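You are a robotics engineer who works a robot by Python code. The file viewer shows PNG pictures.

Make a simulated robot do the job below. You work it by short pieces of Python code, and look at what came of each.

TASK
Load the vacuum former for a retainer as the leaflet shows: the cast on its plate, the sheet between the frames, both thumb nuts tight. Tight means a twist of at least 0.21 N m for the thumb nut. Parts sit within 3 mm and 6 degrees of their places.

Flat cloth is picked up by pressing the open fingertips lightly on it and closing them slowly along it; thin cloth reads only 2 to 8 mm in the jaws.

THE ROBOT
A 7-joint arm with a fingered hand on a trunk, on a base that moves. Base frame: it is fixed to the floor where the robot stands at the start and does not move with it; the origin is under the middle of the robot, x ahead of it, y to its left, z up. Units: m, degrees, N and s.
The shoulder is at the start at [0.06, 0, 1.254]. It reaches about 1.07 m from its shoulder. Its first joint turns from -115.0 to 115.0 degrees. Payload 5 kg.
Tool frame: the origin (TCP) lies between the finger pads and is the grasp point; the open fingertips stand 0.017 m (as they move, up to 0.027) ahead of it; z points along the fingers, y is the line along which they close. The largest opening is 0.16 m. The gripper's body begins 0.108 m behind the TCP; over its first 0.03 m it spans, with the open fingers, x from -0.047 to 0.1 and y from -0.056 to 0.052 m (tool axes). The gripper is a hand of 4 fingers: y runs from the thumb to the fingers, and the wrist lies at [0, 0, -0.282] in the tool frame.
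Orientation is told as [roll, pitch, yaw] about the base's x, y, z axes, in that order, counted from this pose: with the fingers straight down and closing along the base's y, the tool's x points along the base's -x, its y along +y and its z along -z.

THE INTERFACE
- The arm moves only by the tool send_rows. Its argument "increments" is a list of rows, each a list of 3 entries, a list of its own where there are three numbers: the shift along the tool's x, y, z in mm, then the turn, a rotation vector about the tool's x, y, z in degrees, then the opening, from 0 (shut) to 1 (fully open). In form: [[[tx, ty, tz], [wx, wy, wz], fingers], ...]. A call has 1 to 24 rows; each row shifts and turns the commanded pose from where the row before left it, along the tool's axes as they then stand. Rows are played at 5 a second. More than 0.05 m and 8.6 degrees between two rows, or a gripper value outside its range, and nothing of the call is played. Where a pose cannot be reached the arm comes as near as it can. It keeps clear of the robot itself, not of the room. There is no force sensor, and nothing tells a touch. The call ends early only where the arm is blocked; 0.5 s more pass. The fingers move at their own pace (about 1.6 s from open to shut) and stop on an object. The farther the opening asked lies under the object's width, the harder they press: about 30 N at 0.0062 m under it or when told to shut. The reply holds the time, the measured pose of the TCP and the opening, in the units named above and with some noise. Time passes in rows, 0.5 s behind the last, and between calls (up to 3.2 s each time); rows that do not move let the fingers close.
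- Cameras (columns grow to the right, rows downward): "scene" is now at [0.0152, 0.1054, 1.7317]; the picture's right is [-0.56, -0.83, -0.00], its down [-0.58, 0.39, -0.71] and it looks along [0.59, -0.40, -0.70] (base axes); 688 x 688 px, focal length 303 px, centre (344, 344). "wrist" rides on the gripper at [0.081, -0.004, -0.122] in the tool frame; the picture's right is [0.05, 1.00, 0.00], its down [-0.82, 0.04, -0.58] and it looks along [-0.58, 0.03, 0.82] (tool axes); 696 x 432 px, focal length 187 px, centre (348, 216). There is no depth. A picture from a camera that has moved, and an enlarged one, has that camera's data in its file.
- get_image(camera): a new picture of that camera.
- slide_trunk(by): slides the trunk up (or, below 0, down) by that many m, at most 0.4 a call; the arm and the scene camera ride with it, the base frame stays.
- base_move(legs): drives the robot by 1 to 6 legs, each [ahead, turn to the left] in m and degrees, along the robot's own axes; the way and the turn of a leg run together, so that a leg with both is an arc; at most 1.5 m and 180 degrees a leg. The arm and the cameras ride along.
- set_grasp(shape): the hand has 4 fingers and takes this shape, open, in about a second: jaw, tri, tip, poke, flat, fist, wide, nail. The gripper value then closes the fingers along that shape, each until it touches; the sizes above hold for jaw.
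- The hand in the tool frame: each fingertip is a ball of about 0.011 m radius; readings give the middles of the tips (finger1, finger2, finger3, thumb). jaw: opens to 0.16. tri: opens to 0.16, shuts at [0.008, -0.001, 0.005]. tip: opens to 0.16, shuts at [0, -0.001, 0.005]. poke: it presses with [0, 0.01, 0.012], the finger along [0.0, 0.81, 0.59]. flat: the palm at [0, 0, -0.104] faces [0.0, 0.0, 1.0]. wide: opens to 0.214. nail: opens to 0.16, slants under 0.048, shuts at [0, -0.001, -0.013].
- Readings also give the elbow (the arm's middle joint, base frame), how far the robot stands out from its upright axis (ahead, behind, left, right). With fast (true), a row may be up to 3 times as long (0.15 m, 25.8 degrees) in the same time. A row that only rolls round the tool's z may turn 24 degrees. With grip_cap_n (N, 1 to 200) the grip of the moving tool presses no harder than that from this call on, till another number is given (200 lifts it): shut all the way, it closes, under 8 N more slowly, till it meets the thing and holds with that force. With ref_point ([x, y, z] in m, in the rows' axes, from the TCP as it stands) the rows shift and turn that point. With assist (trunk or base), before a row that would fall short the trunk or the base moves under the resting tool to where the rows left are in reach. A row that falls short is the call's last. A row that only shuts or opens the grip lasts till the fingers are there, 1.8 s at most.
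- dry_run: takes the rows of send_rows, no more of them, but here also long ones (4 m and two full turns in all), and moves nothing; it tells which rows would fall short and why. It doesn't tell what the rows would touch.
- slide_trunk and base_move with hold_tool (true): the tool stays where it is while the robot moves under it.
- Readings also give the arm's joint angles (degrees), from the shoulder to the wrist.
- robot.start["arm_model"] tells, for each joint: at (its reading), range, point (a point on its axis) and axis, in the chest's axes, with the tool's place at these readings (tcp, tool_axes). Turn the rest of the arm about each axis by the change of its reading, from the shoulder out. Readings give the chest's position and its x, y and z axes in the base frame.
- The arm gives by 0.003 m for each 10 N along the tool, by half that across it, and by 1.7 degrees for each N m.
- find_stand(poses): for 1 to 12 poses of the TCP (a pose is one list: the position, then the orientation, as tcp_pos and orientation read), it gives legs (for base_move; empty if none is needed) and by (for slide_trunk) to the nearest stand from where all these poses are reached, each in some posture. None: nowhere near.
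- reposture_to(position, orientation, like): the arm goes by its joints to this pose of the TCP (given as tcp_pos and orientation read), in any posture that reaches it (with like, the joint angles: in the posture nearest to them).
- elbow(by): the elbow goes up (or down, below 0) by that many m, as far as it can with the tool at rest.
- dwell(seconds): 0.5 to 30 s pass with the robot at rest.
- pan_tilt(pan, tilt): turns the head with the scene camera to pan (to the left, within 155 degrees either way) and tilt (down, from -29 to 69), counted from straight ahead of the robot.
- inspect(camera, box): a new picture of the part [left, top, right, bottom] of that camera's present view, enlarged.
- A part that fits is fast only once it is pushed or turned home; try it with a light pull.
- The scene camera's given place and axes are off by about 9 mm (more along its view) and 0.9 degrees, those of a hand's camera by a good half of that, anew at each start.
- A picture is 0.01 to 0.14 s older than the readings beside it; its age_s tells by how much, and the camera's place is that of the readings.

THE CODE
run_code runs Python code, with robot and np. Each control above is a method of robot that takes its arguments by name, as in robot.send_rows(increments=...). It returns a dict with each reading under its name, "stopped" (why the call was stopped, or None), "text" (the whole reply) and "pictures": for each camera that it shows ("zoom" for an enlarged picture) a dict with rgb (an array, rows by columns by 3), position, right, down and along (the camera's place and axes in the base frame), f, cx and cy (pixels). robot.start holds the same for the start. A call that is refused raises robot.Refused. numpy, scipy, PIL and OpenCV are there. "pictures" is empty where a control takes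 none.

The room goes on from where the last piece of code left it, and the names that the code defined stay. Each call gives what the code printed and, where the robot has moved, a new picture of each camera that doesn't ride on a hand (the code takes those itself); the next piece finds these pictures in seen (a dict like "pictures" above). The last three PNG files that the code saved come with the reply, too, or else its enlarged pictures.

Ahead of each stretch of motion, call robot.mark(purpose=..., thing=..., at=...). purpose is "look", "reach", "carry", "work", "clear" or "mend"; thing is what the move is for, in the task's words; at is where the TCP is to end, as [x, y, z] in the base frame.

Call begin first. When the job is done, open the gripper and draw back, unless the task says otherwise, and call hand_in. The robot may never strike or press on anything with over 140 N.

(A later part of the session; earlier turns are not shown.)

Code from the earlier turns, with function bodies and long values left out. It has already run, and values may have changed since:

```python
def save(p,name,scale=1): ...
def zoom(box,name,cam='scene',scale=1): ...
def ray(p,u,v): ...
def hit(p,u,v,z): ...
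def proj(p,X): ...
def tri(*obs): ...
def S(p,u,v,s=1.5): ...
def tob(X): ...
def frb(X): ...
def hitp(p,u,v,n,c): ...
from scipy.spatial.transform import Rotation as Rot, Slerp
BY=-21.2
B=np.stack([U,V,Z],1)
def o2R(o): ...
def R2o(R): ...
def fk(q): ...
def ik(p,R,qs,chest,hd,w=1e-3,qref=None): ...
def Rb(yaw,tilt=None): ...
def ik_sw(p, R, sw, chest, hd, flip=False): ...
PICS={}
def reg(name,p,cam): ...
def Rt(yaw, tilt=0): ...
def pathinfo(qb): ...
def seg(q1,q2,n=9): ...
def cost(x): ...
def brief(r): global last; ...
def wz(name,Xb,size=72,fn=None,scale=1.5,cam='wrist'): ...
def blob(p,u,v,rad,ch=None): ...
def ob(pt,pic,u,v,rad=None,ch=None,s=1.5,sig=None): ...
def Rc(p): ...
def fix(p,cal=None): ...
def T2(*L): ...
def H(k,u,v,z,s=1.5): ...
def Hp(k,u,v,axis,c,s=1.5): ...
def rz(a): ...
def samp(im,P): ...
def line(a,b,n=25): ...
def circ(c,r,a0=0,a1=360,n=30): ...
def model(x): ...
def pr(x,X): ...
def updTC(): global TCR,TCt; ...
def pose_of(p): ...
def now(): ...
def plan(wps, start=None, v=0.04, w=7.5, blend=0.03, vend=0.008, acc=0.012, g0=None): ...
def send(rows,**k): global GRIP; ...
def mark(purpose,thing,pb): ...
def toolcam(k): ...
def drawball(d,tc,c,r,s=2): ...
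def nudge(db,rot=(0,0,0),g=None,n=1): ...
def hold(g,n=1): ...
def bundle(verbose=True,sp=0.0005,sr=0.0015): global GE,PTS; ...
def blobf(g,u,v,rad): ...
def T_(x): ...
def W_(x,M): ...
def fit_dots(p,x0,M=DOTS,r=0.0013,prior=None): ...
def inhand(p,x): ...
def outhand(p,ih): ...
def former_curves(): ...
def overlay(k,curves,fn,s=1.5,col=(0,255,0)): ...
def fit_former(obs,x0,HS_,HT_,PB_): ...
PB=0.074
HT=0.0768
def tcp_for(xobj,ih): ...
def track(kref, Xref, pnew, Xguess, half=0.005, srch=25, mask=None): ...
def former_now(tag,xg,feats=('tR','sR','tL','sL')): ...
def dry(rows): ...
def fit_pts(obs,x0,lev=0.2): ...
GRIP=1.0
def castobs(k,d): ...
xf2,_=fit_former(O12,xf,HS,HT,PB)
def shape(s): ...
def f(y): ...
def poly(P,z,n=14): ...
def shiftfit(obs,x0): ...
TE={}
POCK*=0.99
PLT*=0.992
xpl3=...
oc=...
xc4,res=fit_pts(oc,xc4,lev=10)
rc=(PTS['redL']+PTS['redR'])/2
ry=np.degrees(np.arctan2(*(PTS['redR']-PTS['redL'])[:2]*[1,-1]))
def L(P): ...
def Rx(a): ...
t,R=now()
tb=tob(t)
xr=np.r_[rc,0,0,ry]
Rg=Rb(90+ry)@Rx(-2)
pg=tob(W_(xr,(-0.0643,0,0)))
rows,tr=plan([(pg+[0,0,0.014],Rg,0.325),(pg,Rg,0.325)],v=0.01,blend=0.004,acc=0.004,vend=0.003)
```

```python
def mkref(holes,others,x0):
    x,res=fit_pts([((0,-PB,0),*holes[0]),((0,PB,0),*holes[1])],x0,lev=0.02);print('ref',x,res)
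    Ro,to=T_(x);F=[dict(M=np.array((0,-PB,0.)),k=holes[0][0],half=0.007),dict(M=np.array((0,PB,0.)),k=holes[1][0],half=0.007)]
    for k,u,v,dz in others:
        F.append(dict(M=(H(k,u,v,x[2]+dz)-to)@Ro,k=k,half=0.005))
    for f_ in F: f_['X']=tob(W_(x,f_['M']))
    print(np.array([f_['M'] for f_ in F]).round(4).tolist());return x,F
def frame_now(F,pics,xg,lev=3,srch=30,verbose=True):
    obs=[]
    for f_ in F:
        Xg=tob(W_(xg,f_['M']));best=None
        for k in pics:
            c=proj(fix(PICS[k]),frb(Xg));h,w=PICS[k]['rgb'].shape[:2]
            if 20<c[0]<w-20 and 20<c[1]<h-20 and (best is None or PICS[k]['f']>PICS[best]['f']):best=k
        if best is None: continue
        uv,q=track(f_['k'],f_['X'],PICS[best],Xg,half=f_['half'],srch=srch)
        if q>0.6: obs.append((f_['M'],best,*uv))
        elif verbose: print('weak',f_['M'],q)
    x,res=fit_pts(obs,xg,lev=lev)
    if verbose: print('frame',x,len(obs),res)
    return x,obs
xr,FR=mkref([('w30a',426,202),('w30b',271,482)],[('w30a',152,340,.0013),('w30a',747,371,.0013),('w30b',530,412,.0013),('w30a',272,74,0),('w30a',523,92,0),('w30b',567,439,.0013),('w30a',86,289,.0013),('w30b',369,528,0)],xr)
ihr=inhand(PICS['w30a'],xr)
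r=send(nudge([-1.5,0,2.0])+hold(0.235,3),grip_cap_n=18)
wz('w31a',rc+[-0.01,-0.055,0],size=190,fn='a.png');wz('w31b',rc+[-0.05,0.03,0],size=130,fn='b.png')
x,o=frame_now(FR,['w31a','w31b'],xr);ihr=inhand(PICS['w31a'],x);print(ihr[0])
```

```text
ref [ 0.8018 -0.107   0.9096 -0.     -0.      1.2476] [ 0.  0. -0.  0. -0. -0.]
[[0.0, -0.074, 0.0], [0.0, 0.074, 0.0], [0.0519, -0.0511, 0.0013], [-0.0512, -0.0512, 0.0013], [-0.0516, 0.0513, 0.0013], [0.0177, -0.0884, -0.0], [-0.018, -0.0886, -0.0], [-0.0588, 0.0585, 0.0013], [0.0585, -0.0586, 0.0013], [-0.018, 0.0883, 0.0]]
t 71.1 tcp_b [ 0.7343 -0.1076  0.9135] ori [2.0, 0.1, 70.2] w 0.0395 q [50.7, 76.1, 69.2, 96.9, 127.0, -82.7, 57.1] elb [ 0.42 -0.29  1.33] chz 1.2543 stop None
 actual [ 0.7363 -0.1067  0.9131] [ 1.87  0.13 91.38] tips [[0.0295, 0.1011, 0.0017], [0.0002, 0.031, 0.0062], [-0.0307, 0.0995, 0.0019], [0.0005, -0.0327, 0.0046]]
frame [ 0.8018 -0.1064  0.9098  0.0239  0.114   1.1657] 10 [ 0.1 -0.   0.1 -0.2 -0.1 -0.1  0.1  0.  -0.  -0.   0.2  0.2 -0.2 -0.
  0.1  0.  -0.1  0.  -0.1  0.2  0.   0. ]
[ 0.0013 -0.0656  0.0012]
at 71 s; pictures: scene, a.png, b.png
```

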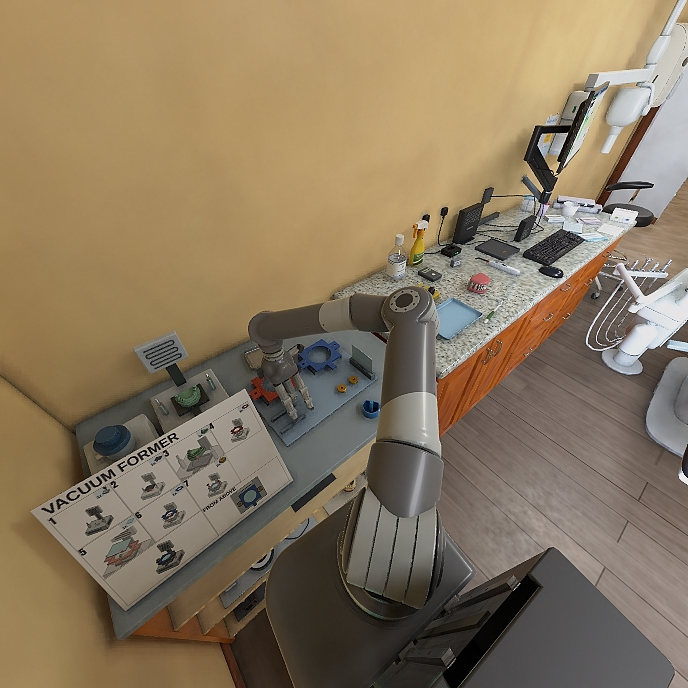

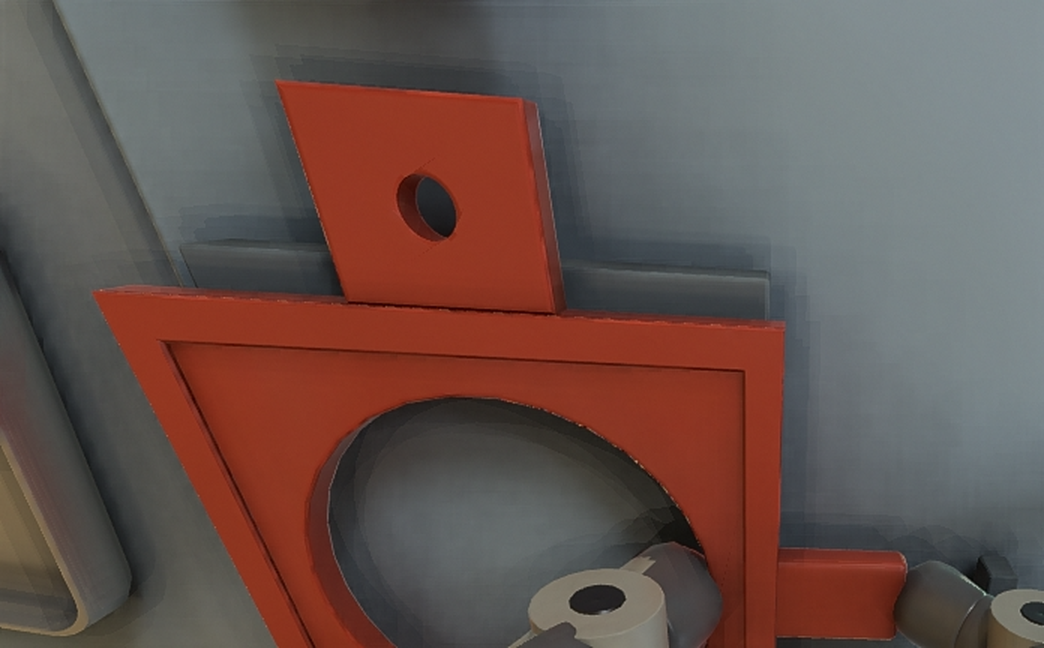

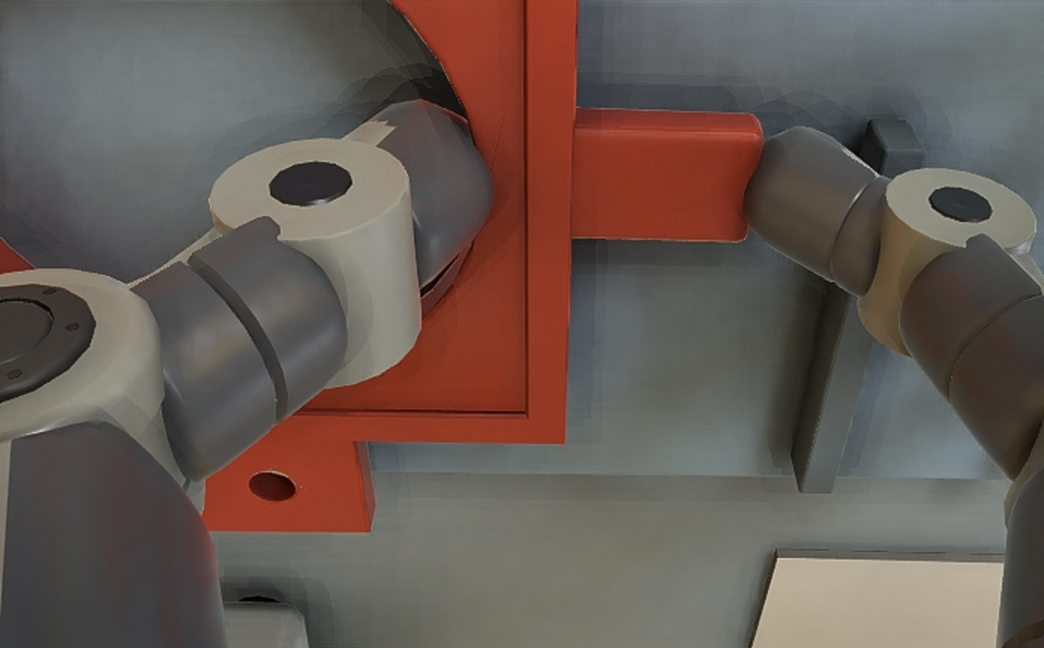

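```python
mark('carry','red frame',[0.817,0.142,1.0])
t,R=now();tb=tob(t)
rows,tr=plan([(tb+[0,0,0.03],R,0.235)],v=0.012,acc=0.004,vend=0.008);r=send(rows)
def look_frame(tag,F,ih,fns=(None,None)):
    p=robot.get_image(camera='wrist')['pictures']['wrist'];p['cam']='w';xg=outhand(p,ih)
    wz(tag+'a',tob(W_(xg,(-0.01,-0.055,0))),size=190,fn=fns[0]);wz(tag+'b',tob(W_(xg,(-0.05,0.03,0))),size=130,fn=fns[1])
    x,o=frame_now(F,[tag+'a',tag+'b'],xg);x,o=frame_now(F,[tag+'a',tag+'b'],x,srch=8,verbose=False);ih2=inhand(PICS[tag+'a'],x)
    print('in hand',ih2[0],'turned',Rot.from_matrix(ih2[1]@ih[1].T).as_rotvec(degrees=True));return x,ih2
x,ihr=look_frame('w32',FR,ihr,('a.png',None))
```

```text
t 72.6 tcp_b [ 0.7358 -0.109   0.9454] ori [2.0, 0.2, 70.2] w 0.0394 q [51.4, 73.6, 71.2, 97.1, 130.8, -85.2, 57.1] elb [ 0.42 -0.29  1.35] chz 1.2526 stop None
 actual [ 0.7359 -0.1081  0.9437] [ 2.01  0.12 91.42] tips [[0.0302, 0.0951, 0.0038], [0.0002, 0.031, 0.0062], [-0.0303, 0.0938, 0.005], [0.0005, -0.0327, 0.0046]]
frame [ 0.8018 -0.1077  0.9371  0.8284  2.6735  1.2181] 10 [-0.1 -0.2  0.2 -0.2 -0.4 -0.   0.3 -0.   0.2 -0.1  0.3 -0.  -0.3  0.1
  0.1  0.1  0.2  0.4 -0.5  0.   0.3  0.9]
in hand [ 0.0012 -0.066   0.0044] turned [-2.4175 -0.8431 -0.0387]
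at 73 s; pictures: scene, a.png
```

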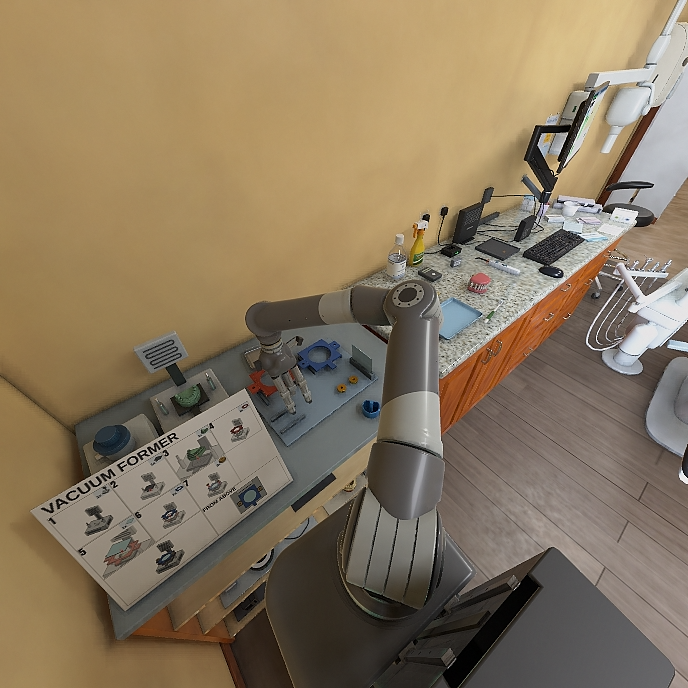

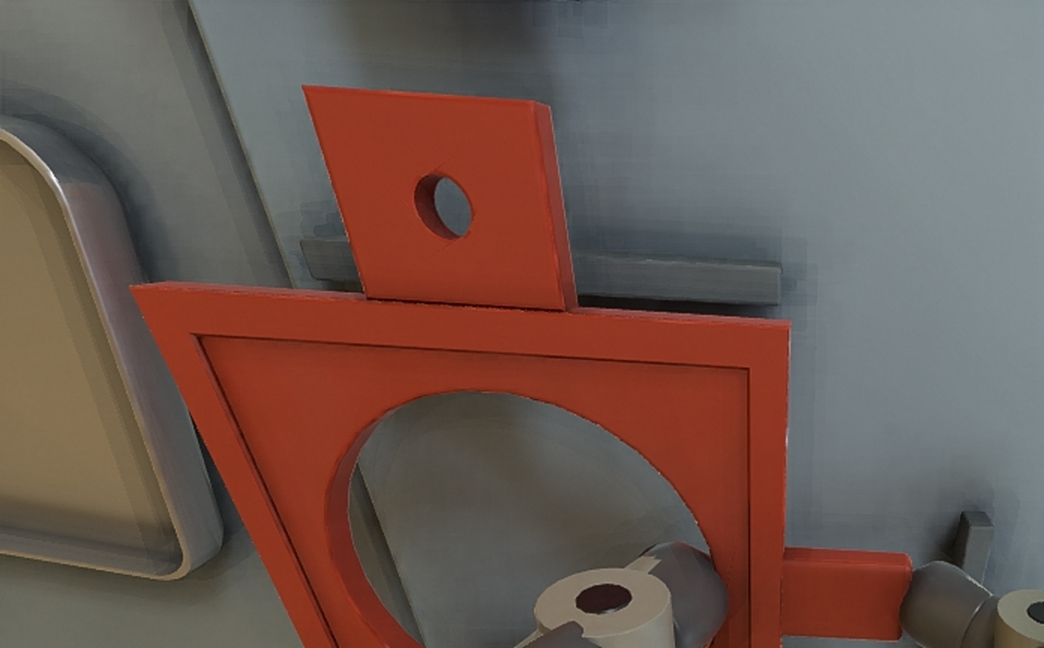

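```python
xt=np.r_[xf2[:2],xf2[2]+HT+0.007+0.008,0,0,xf2[5]]
tg,Rg=tcp_for(xt,ihr);print(tg,R2o(Rg)-[0,0,BY])
rows,tr=plan([([0.775,-0.105,1.02],Rg,0.22),([0.80,-0.07,1.062],Rg,0.22),([0.81,0.10,1.06],Rg,0.22),(tg+[0,0,0.01],Rg,0.22),(tg,Rg,0.22)],v=0.03,blend=0.015,acc=0.007,vend=0.004);print(len(rows));r=send(rows,grip_cap_n=26)
x,ihr=look_frame('w33',FR,ihr,('a.png','b.png'))
wz('s33',[0.875,0.14,1.02],size=115,fn='c.png',cam='scene')
```

```text
[0.8166 0.1436 1.0377] [-0.6594  0.9961 88.972 ]
19
t 76.8 tcp_b [0.8181 0.1434 1.0367] ori [-0.5, 0.9, 67.5] w 0.0394 q [19.2, 67.3, 70.7, 79.5, 143.0, -92.0, 76.0] elb [ 0.53 -0.11  1.39] chz 1.2538 stop None
 actual [0.8187 0.1433 1.0382] [-0.43  1.02 88.71] tips [[0.0302, 0.0951, 0.0038], [-0.0003, 0.0306, 0.0064], [-0.0303, 0.0938, 0.005], [0.0005, -0.0327, 0.0046]]
weak [-0.018  -0.0886 -0.    ] 0.5866870284080505
frame [ 0.8844  0.1406  1.0344  0.3557  0.1921 -1.3013] 9 [-0.2  0.1  0.7  0.1  0.4  0.4  0.2  0.2 -0.2 -0.4 -0.1 -0.5 -0.2 -0.1
 -0.  -0.1 -0.6  0.5  0.1  0.1]
in hand [ 0.0012 -0.0657  0.0043] turned [ 0.0267 -0.3724 -0.1561]
at 77 s; pictures: scene, a.png, b.png, c.png
```

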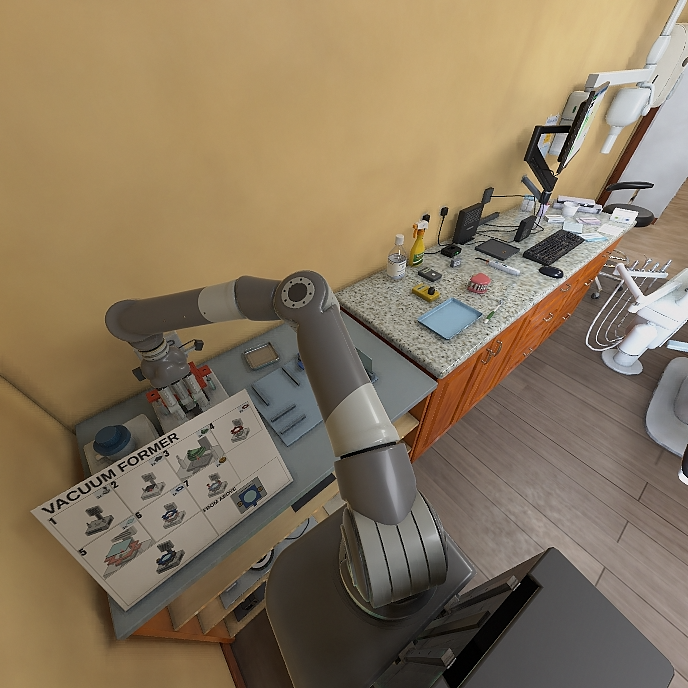

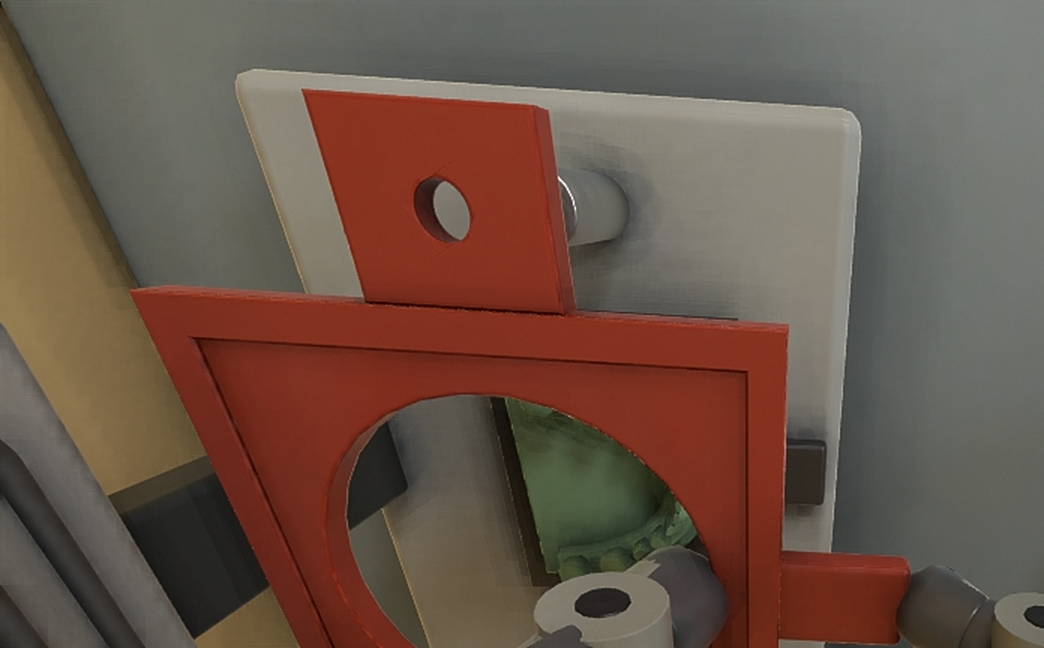

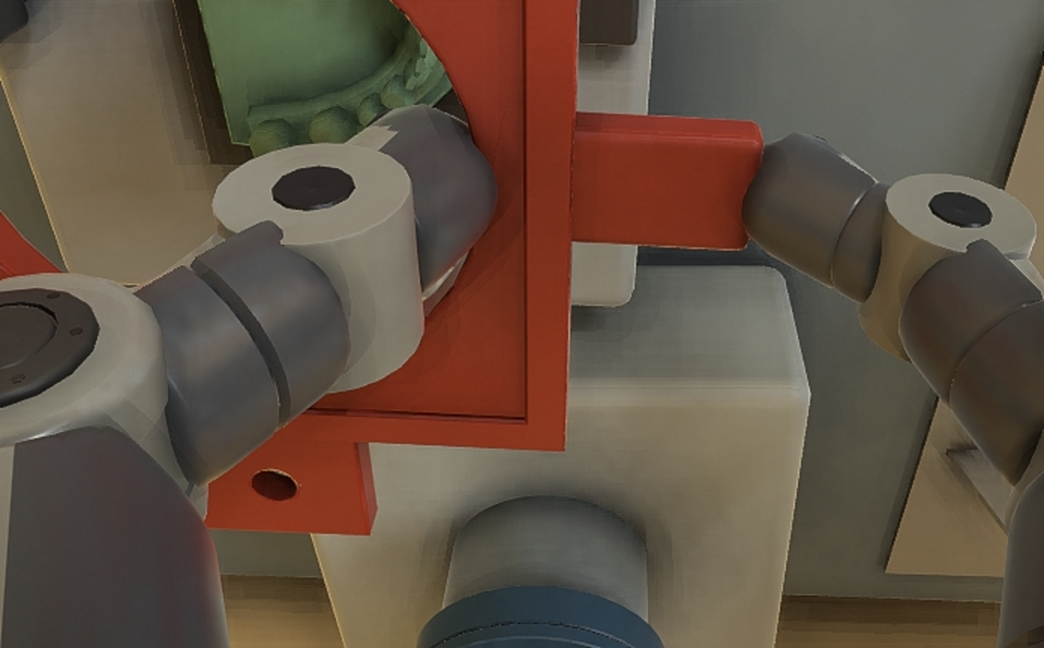

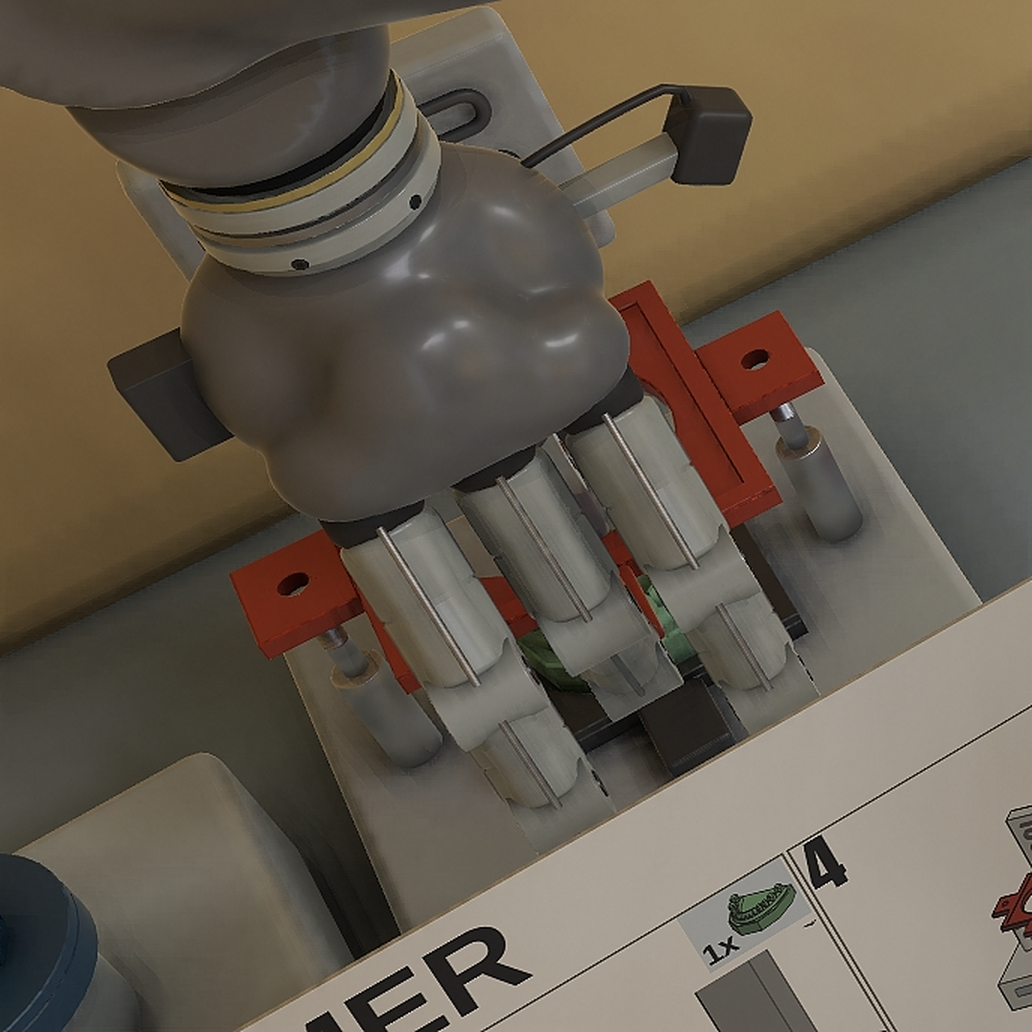

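```python
xfr=x.copy()
def holes(x,z=0,r=0.0046): return [W_(x,circ((0,b,z),r,n=24)) for b in(PB,-PB)]
wz('w33c',tob(W_(xf2,(0,-PB,0.04))),size=72);overlay('w33c',[W_(xf2,c) for c in former_curves()]+holes(xfr)+holes(xfr,-0.007),'a.png')
wz('s33r',tob(W_(xf2,(0,-PB,0.06))),size=30,cam='scene');overlay('s33r',[W_(xf2,c) for c in former_curves()]+holes(xfr),'b.png',s=1)
wz('s33l',tob(W_(xf2,(0,PB,0.06))),size=30,cam='scene');overlay('s33l',[W_(xf2,c) for c in former_curves()]+holes(xfr),'c.png',s=1)
print(xfr-xf2)
```

```text
[ 0.0018 -0.0005  0.0921  0.4203  0.2953 -0.1074]
at 77 s; pictures: a.png, b.png, c.png
```

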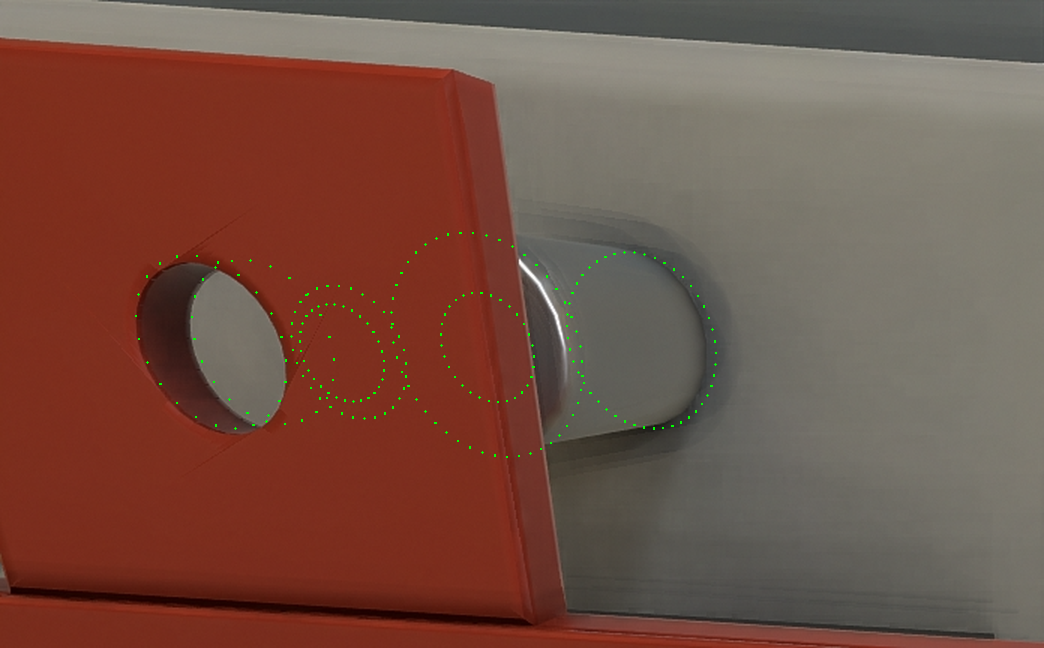

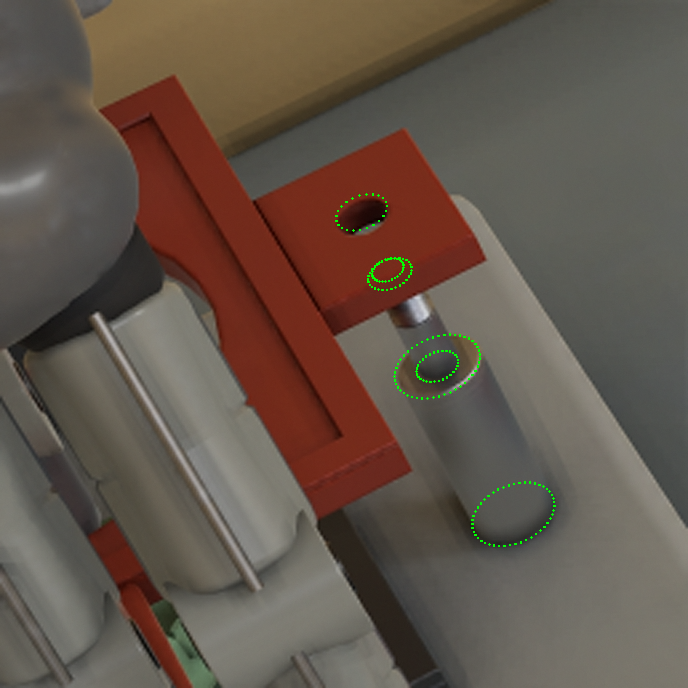

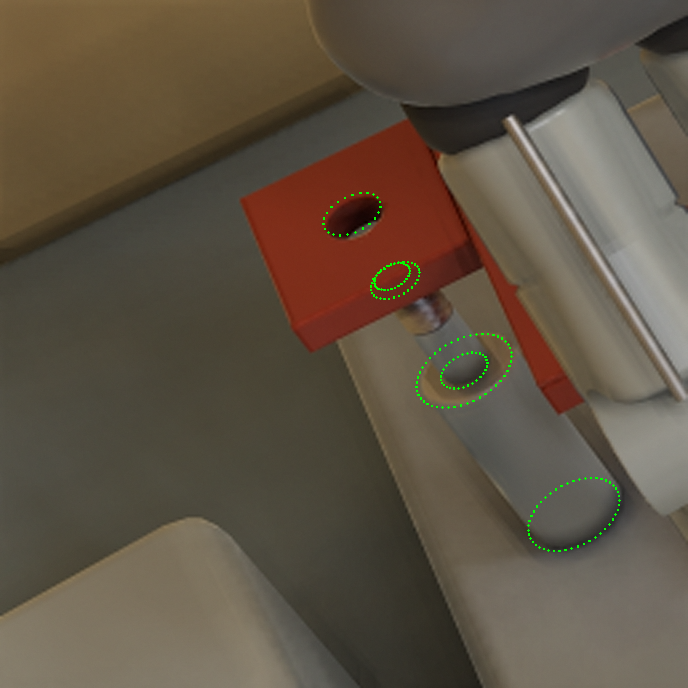

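```python
def move_obj(xcur,xtgt,n=2,g=None):
    t,R=now();Ro,to=T_(xcur);ih=(R.T@(frb(to)-t),R.T@B@Ro);tb,Rn=tcp_for(xtgt,ih)
    d=R.T@(frb(tb)-t)*1e3/n;w=Rot.from_matrix(R.T@Rn).as_rotvec(degrees=True)/n
    return [[d.round(3).tolist(),w.round(3).tolist(),GRIP if g is None else g] for i in range(n)]
xt=xfr+[-0.00135,0.0003,-0.0062,-0.36,-0.19,0.1]
r=send(move_obj(xfr,xt,3))
xfr,ihr=look_frame('w34',FR,ihr)
def post_views(tag,xfr,dz=-0.007):
    wz(tag+'c',tob(W_(xf2,(0,-PB,0.06))),size=72);overlay(tag+'c',[W_(xf2,c) for c in former_curves()]+holes(xfr)+holes(xfr,dz),'a.png')
    wz(tag+'r',tob(W_(xf2,(0,-PB,0.06))),size=30,cam='scene');overlay(tag+'r',[W_(xf2,c) for c in former_curves()[1::5]]+holes(xfr),'b.png',s=1)
    wz(tag+'l',tob(W_(xf2,(0,PB,0.06))),size=30,cam='scene');overlay(tag+'l',[W_(xf2,c) for c in former_curves()[1::5]]+holes(xfr),'c.png',s=1)
    print('frame-former',xfr-xf2)
post_views('w34',xfr)
```

```text
t 77.6 tcp_b [0.8153 0.1452 1.0305] ori [-0.6, 1.2, 67.6] w 0.0394 q [19.1, 67.4, 70.3, 80.2, 142.2, -91.3, 76.3] elb [ 0.52 -0.11  1.39] chz 1.2538 stop None
 actual [0.8149 0.1446 1.0326] [-0.55  1.27 88.82] tips [[0.0302, 0.0951, 0.0038], [-0.0003, 0.0306, 0.0064], [-0.0303, 0.0938, 0.005], [0.0005, -0.0327, 0.0046]]
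weak [-0.018  -0.0886 -0.    ] 0.5918488502502441
frame [ 0.8806  0.142   1.029   0.1028  0.1224 -1.194 ] 9 [-0.2  0.1  0.8  0.1  0.1  0.3  0.2  0.1 -0.2 -0.2  0.  -0.3 -0.3 -0.1
  0.  -0.2 -0.4  0.3  0.   0. ]
in hand [ 0.0011 -0.0658  0.0043] turned [-0.0391 -0.0086 -0.0195]
frame-former [-0.002   0.0009  0.0867  0.1799  0.2173  0.0202]
at 78 s; pictures: scene, a.png, b.png, c.png
```

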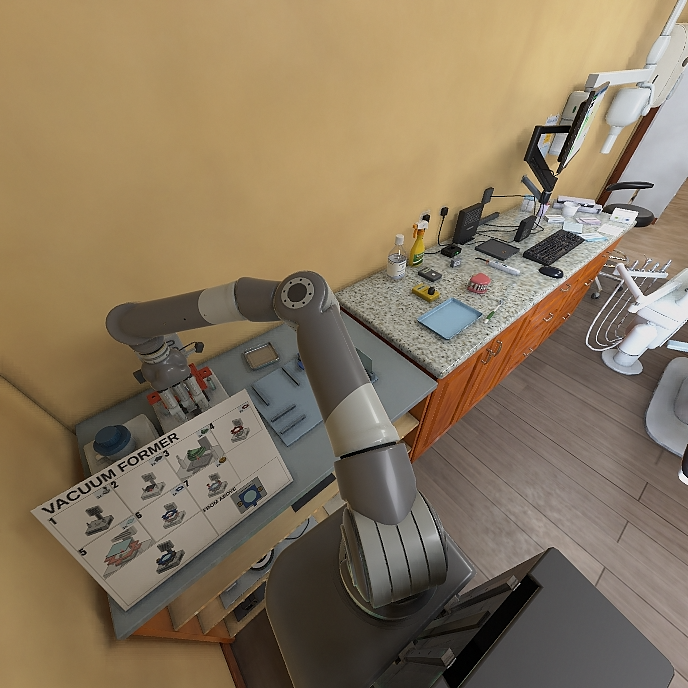

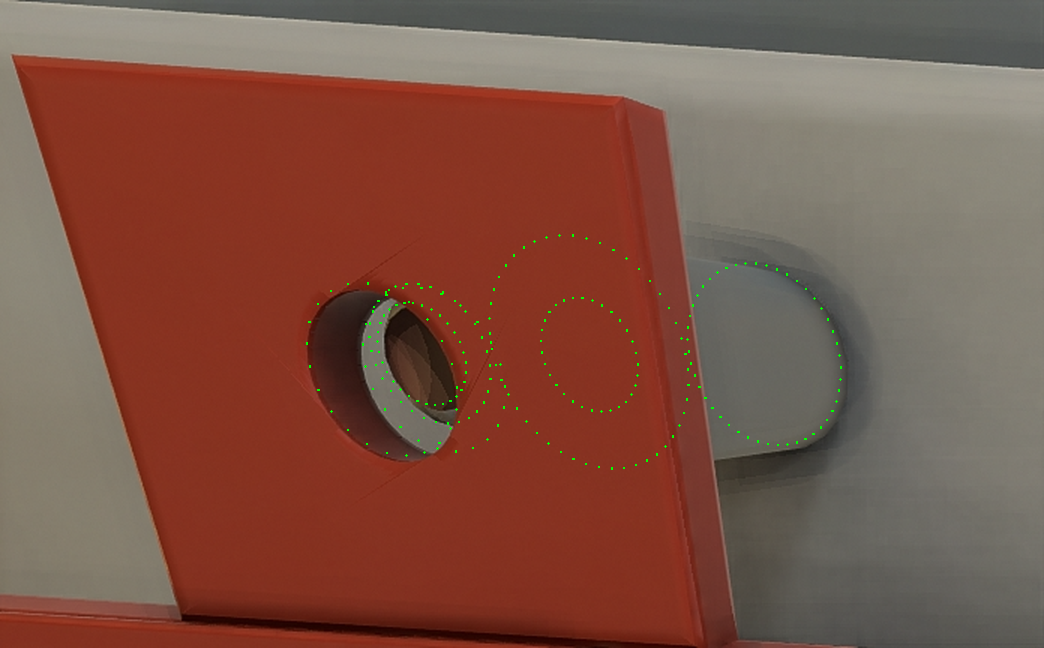

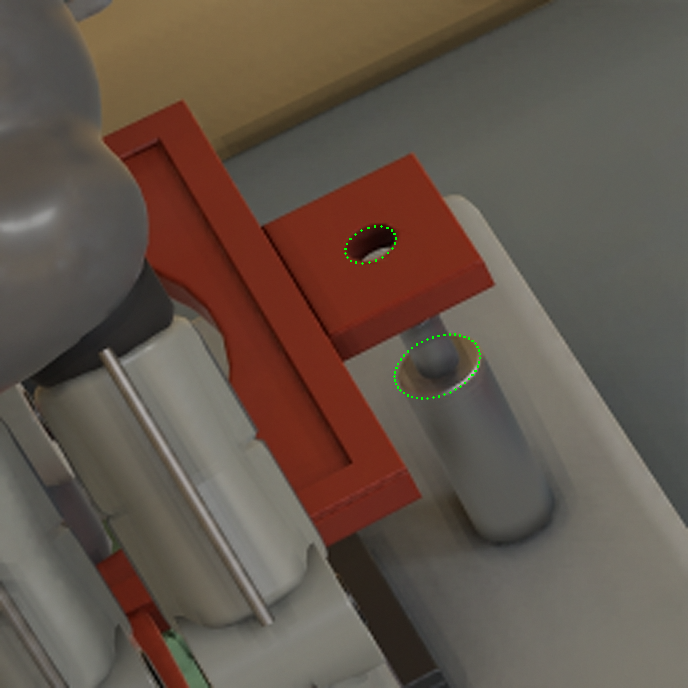

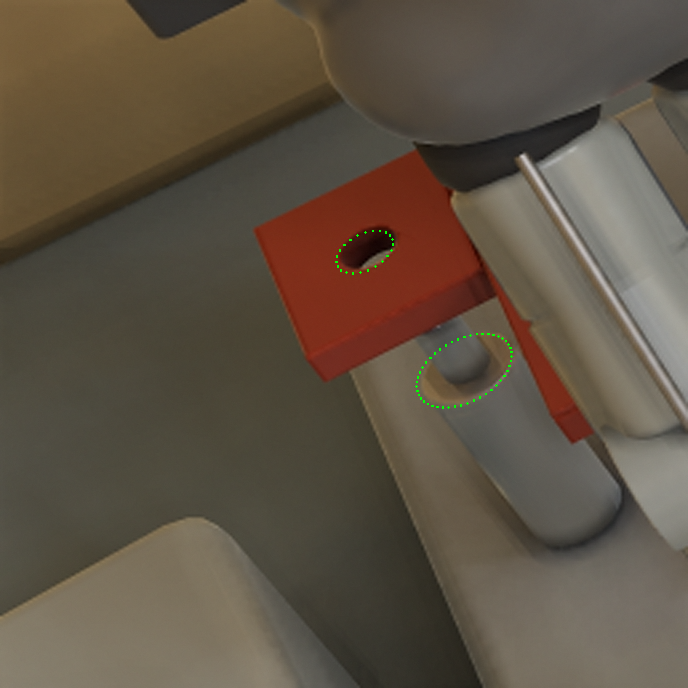

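```python
r=send(nudge([1.3,-0.5,-2.0],n=2))
xfr,ihr=look_frame('w35',FR,ihr);post_views('w35',xfr)
```

```text
t 78.3 tcp_b [0.8155 0.1448 1.0292] ori [-0.6, 1.2, 67.5] w 0.0394 q [19.1, 67.6, 70.1, 79.9, 142.1, -91.2, 76.1] elb [ 0.52 -0.11  1.39] chz 1.2538 stop None
 actual [0.817  0.1441 1.0306] [-0.62  1.15 88.68] tips [[0.0302, 0.0951, 0.0038], [-0.0003, 0.0306, 0.0064], [-0.0303, 0.0938, 0.005], [0.0005, -0.0327, 0.0046]]
weak [-0.018  -0.0886 -0.    ] 0.59307861328125
frame [ 0.8827  0.1413  1.027   0.2486  0.0385 -1.3335] 9 [-0.2  0.3  0.8  0.1  0.1  0.2  0.2  0.1 -0.2 -0.3 -0.  -0.3 -0.3 -0.1
  0.1 -0.2 -0.3  0.4  0.1  0. ]
in hand [ 0.0012 -0.0658  0.0043] turned [ 0.0283 -0.0248  0.0134]
frame-former [ 0.0001  0.0002  0.0847  0.3196  0.1265 -0.1214]
at 78 s; pictures: scene, a.png, b.png, c.png
```

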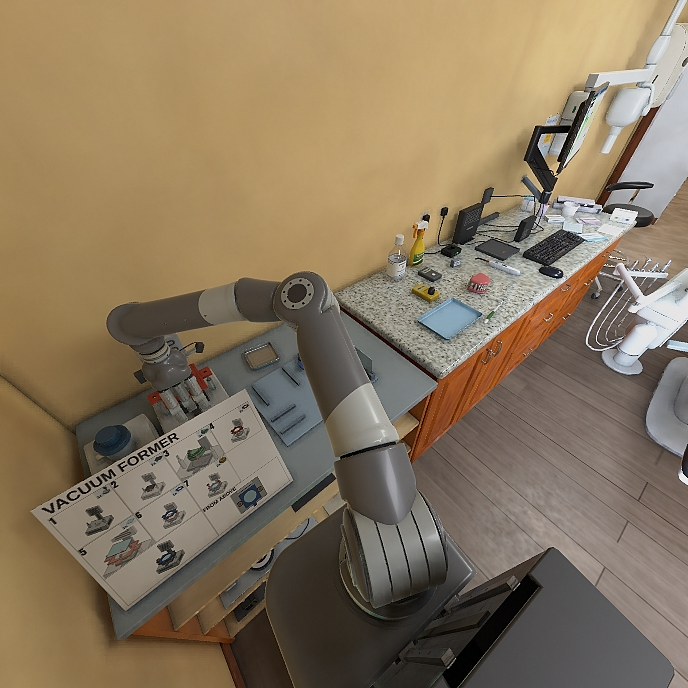

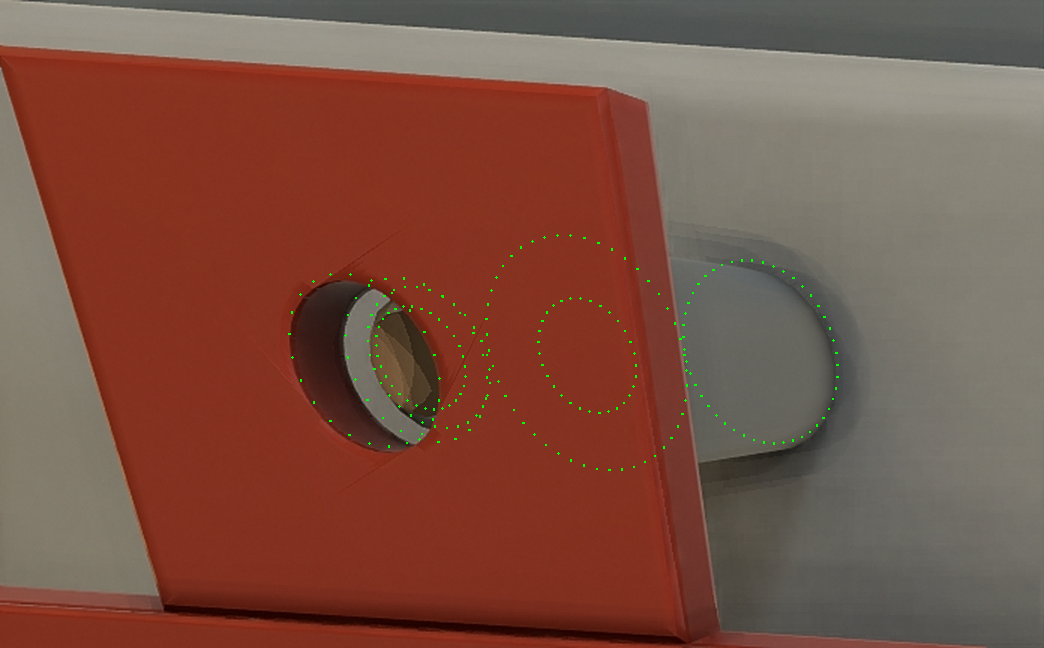

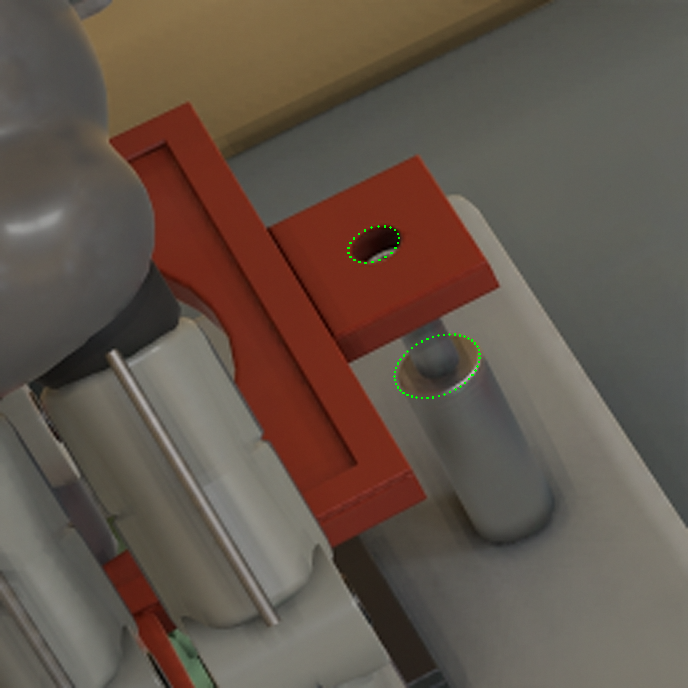

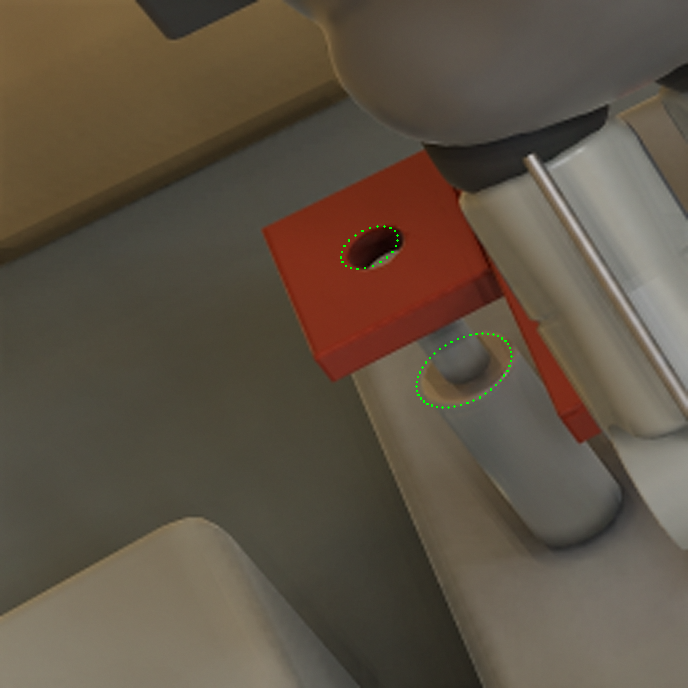

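```python
r=send(nudge([0,0.1,-10.0],n=5))
xfr,ihr=look_frame('w36',FR,ihr,(None,'d.png'));post_views('w36',xfr)
```

```text
t 79.6 tcp_b [0.8166 0.1432 1.0192] ori [-0.6, 1.2, 67.6] w 0.0394 q [18.9, 68.3, 69.6, 80.1, 141.2, -90.2, 75.9] elb [ 0.53 -0.11  1.38] chz 1.2537 stop None
 actual [0.8178 0.1438 1.0196] [-0.63  1.17 88.63] tips [[0.0302, 0.0951, 0.0038], [-0.0003, 0.0306, 0.0059], [-0.0303, 0.0938, 0.005], [-0.0006, -0.0302, 0.0044]]
weak [ 0.    -0.074  0.   ] 0.5917707681655884
frame [ 0.8835  0.141   1.0162  1.3235  0.0001 -1.2909] 9 [ 0.6 -0.5  0.4  0.6  0.1 -0.  -0.1 -0.3 -0.2 -0.3 -0.1  0.4 -0.1  0.
 -0.2 -0.5 -0.4  0.8  0.4  0. ]
in hand [ 0.0012 -0.0656  0.0042] turned [ 0.017  -1.0934 -0.0711]
frame-former [ 0.0008 -0.0001  0.0739  1.3909  0.0862 -0.0959]
at 80 s; pictures: scene, a.png, b.png, c.png
```

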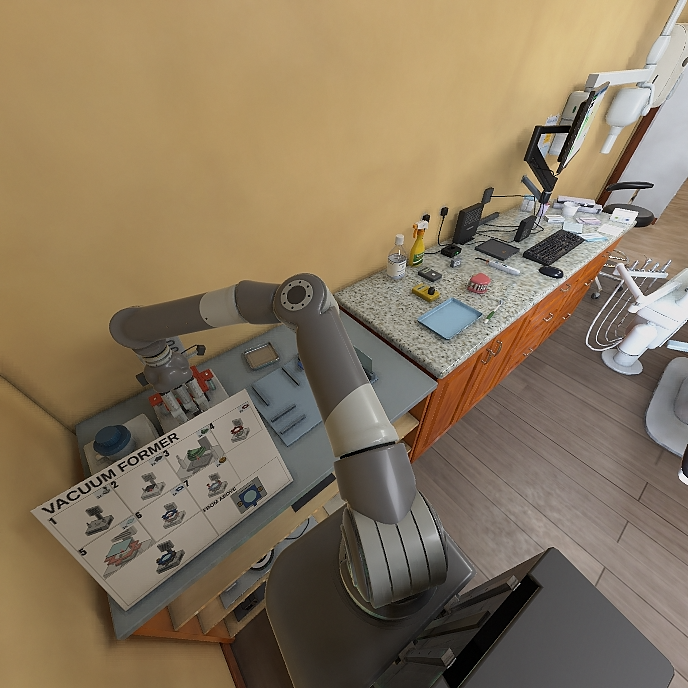

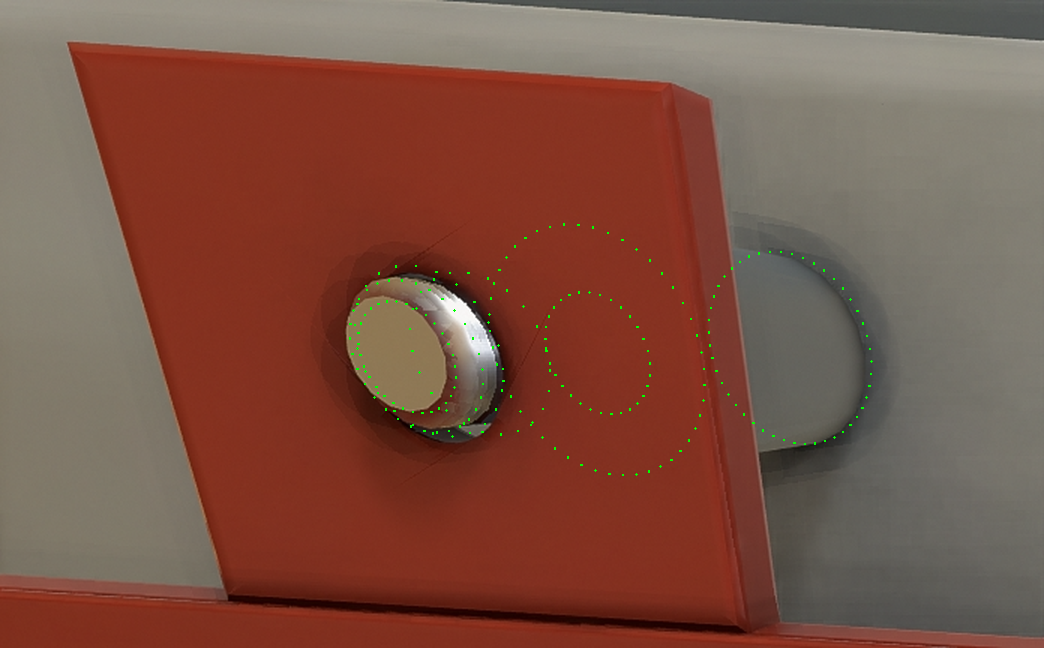

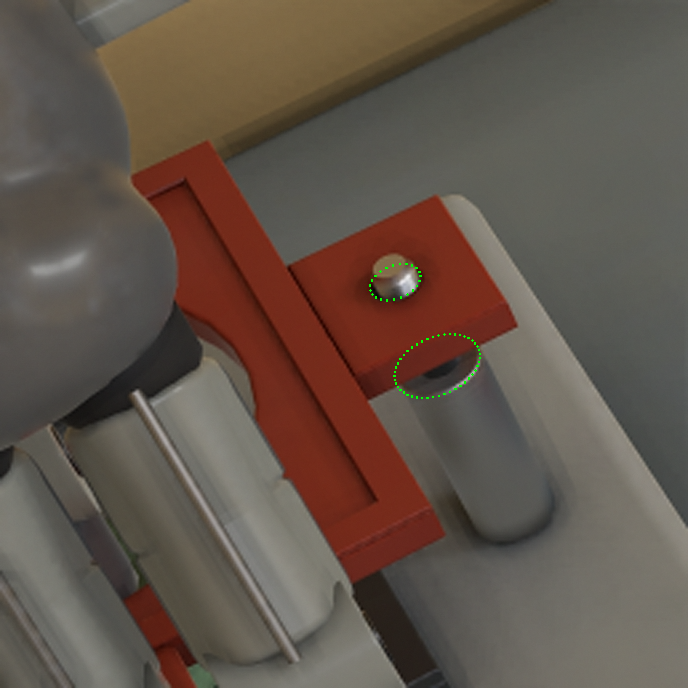

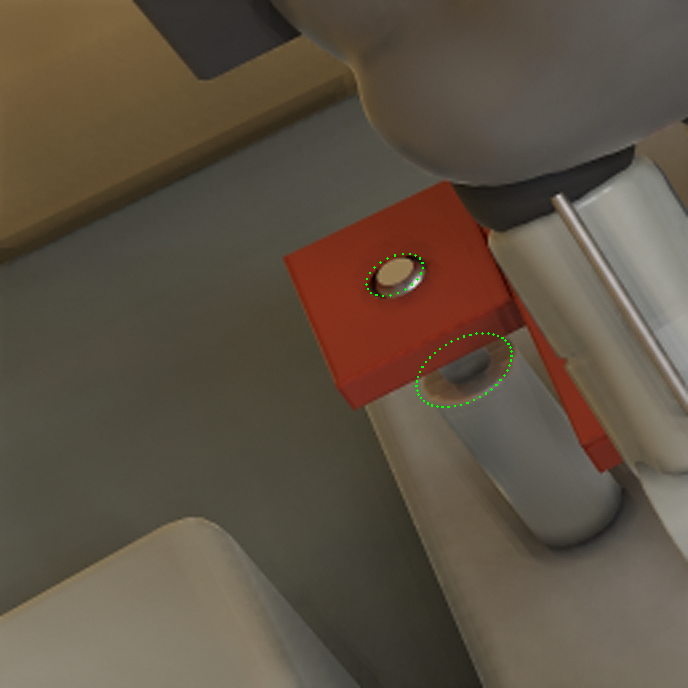

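```python
r=send(nudge([-0.2,0,-18.0],rot=(-1.0,0,0),n=6))
xfr,ihr=look_frame('w37',FR,ihr,('a.png','b.png'));print(xfr-xf2)
wz('s37',[0.875,0.14,1.0],size=90,fn='c.png',cam='scene')
```

```text
t 81.3 tcp_b [0.8173 0.142  0.9999] ori [-0.7, 2.5, 67.6] w 0.0394 q [17.8, 69.1, 67.8, 80.0, 139.5, -89.2, 76.3] elb [ 0.53 -0.1   1.38] chz 1.2538 stop None
 actual [0.8186 0.143  1.0017] [-0.75  2.59 88.79] tips [[0.0302, 0.0951, 0.0038], [-0.0003, 0.0306, 0.0059], [-0.0303, 0.0938, 0.005], [-0.0006, -0.0302, 0.0044]]
weak [ 0.    -0.074  0.   ] 0.4676961600780487
weak [0.    0.074 0.   ] 0.4511825144290924
frame [ 0.8837  0.1404  0.9992  0.3255 -0.7651 -1.0913] 8 [ 0.6  0.4  0.2 -0.   0.1 -0.2 -0.4 -0.2  0.1  0.1 -0.4 -0.1 -0.1 -0.2
  0.   0.3  0.1 -0.3]
in hand [ 0.0012 -0.0651  0.0035] turned [ 0.6323 -0.4145 -0.0032]
[ 0.0011 -0.0007  0.0569  0.3781 -0.658   0.1118]
at 81 s; pictures: scene, a.png, b.png, c.png
```

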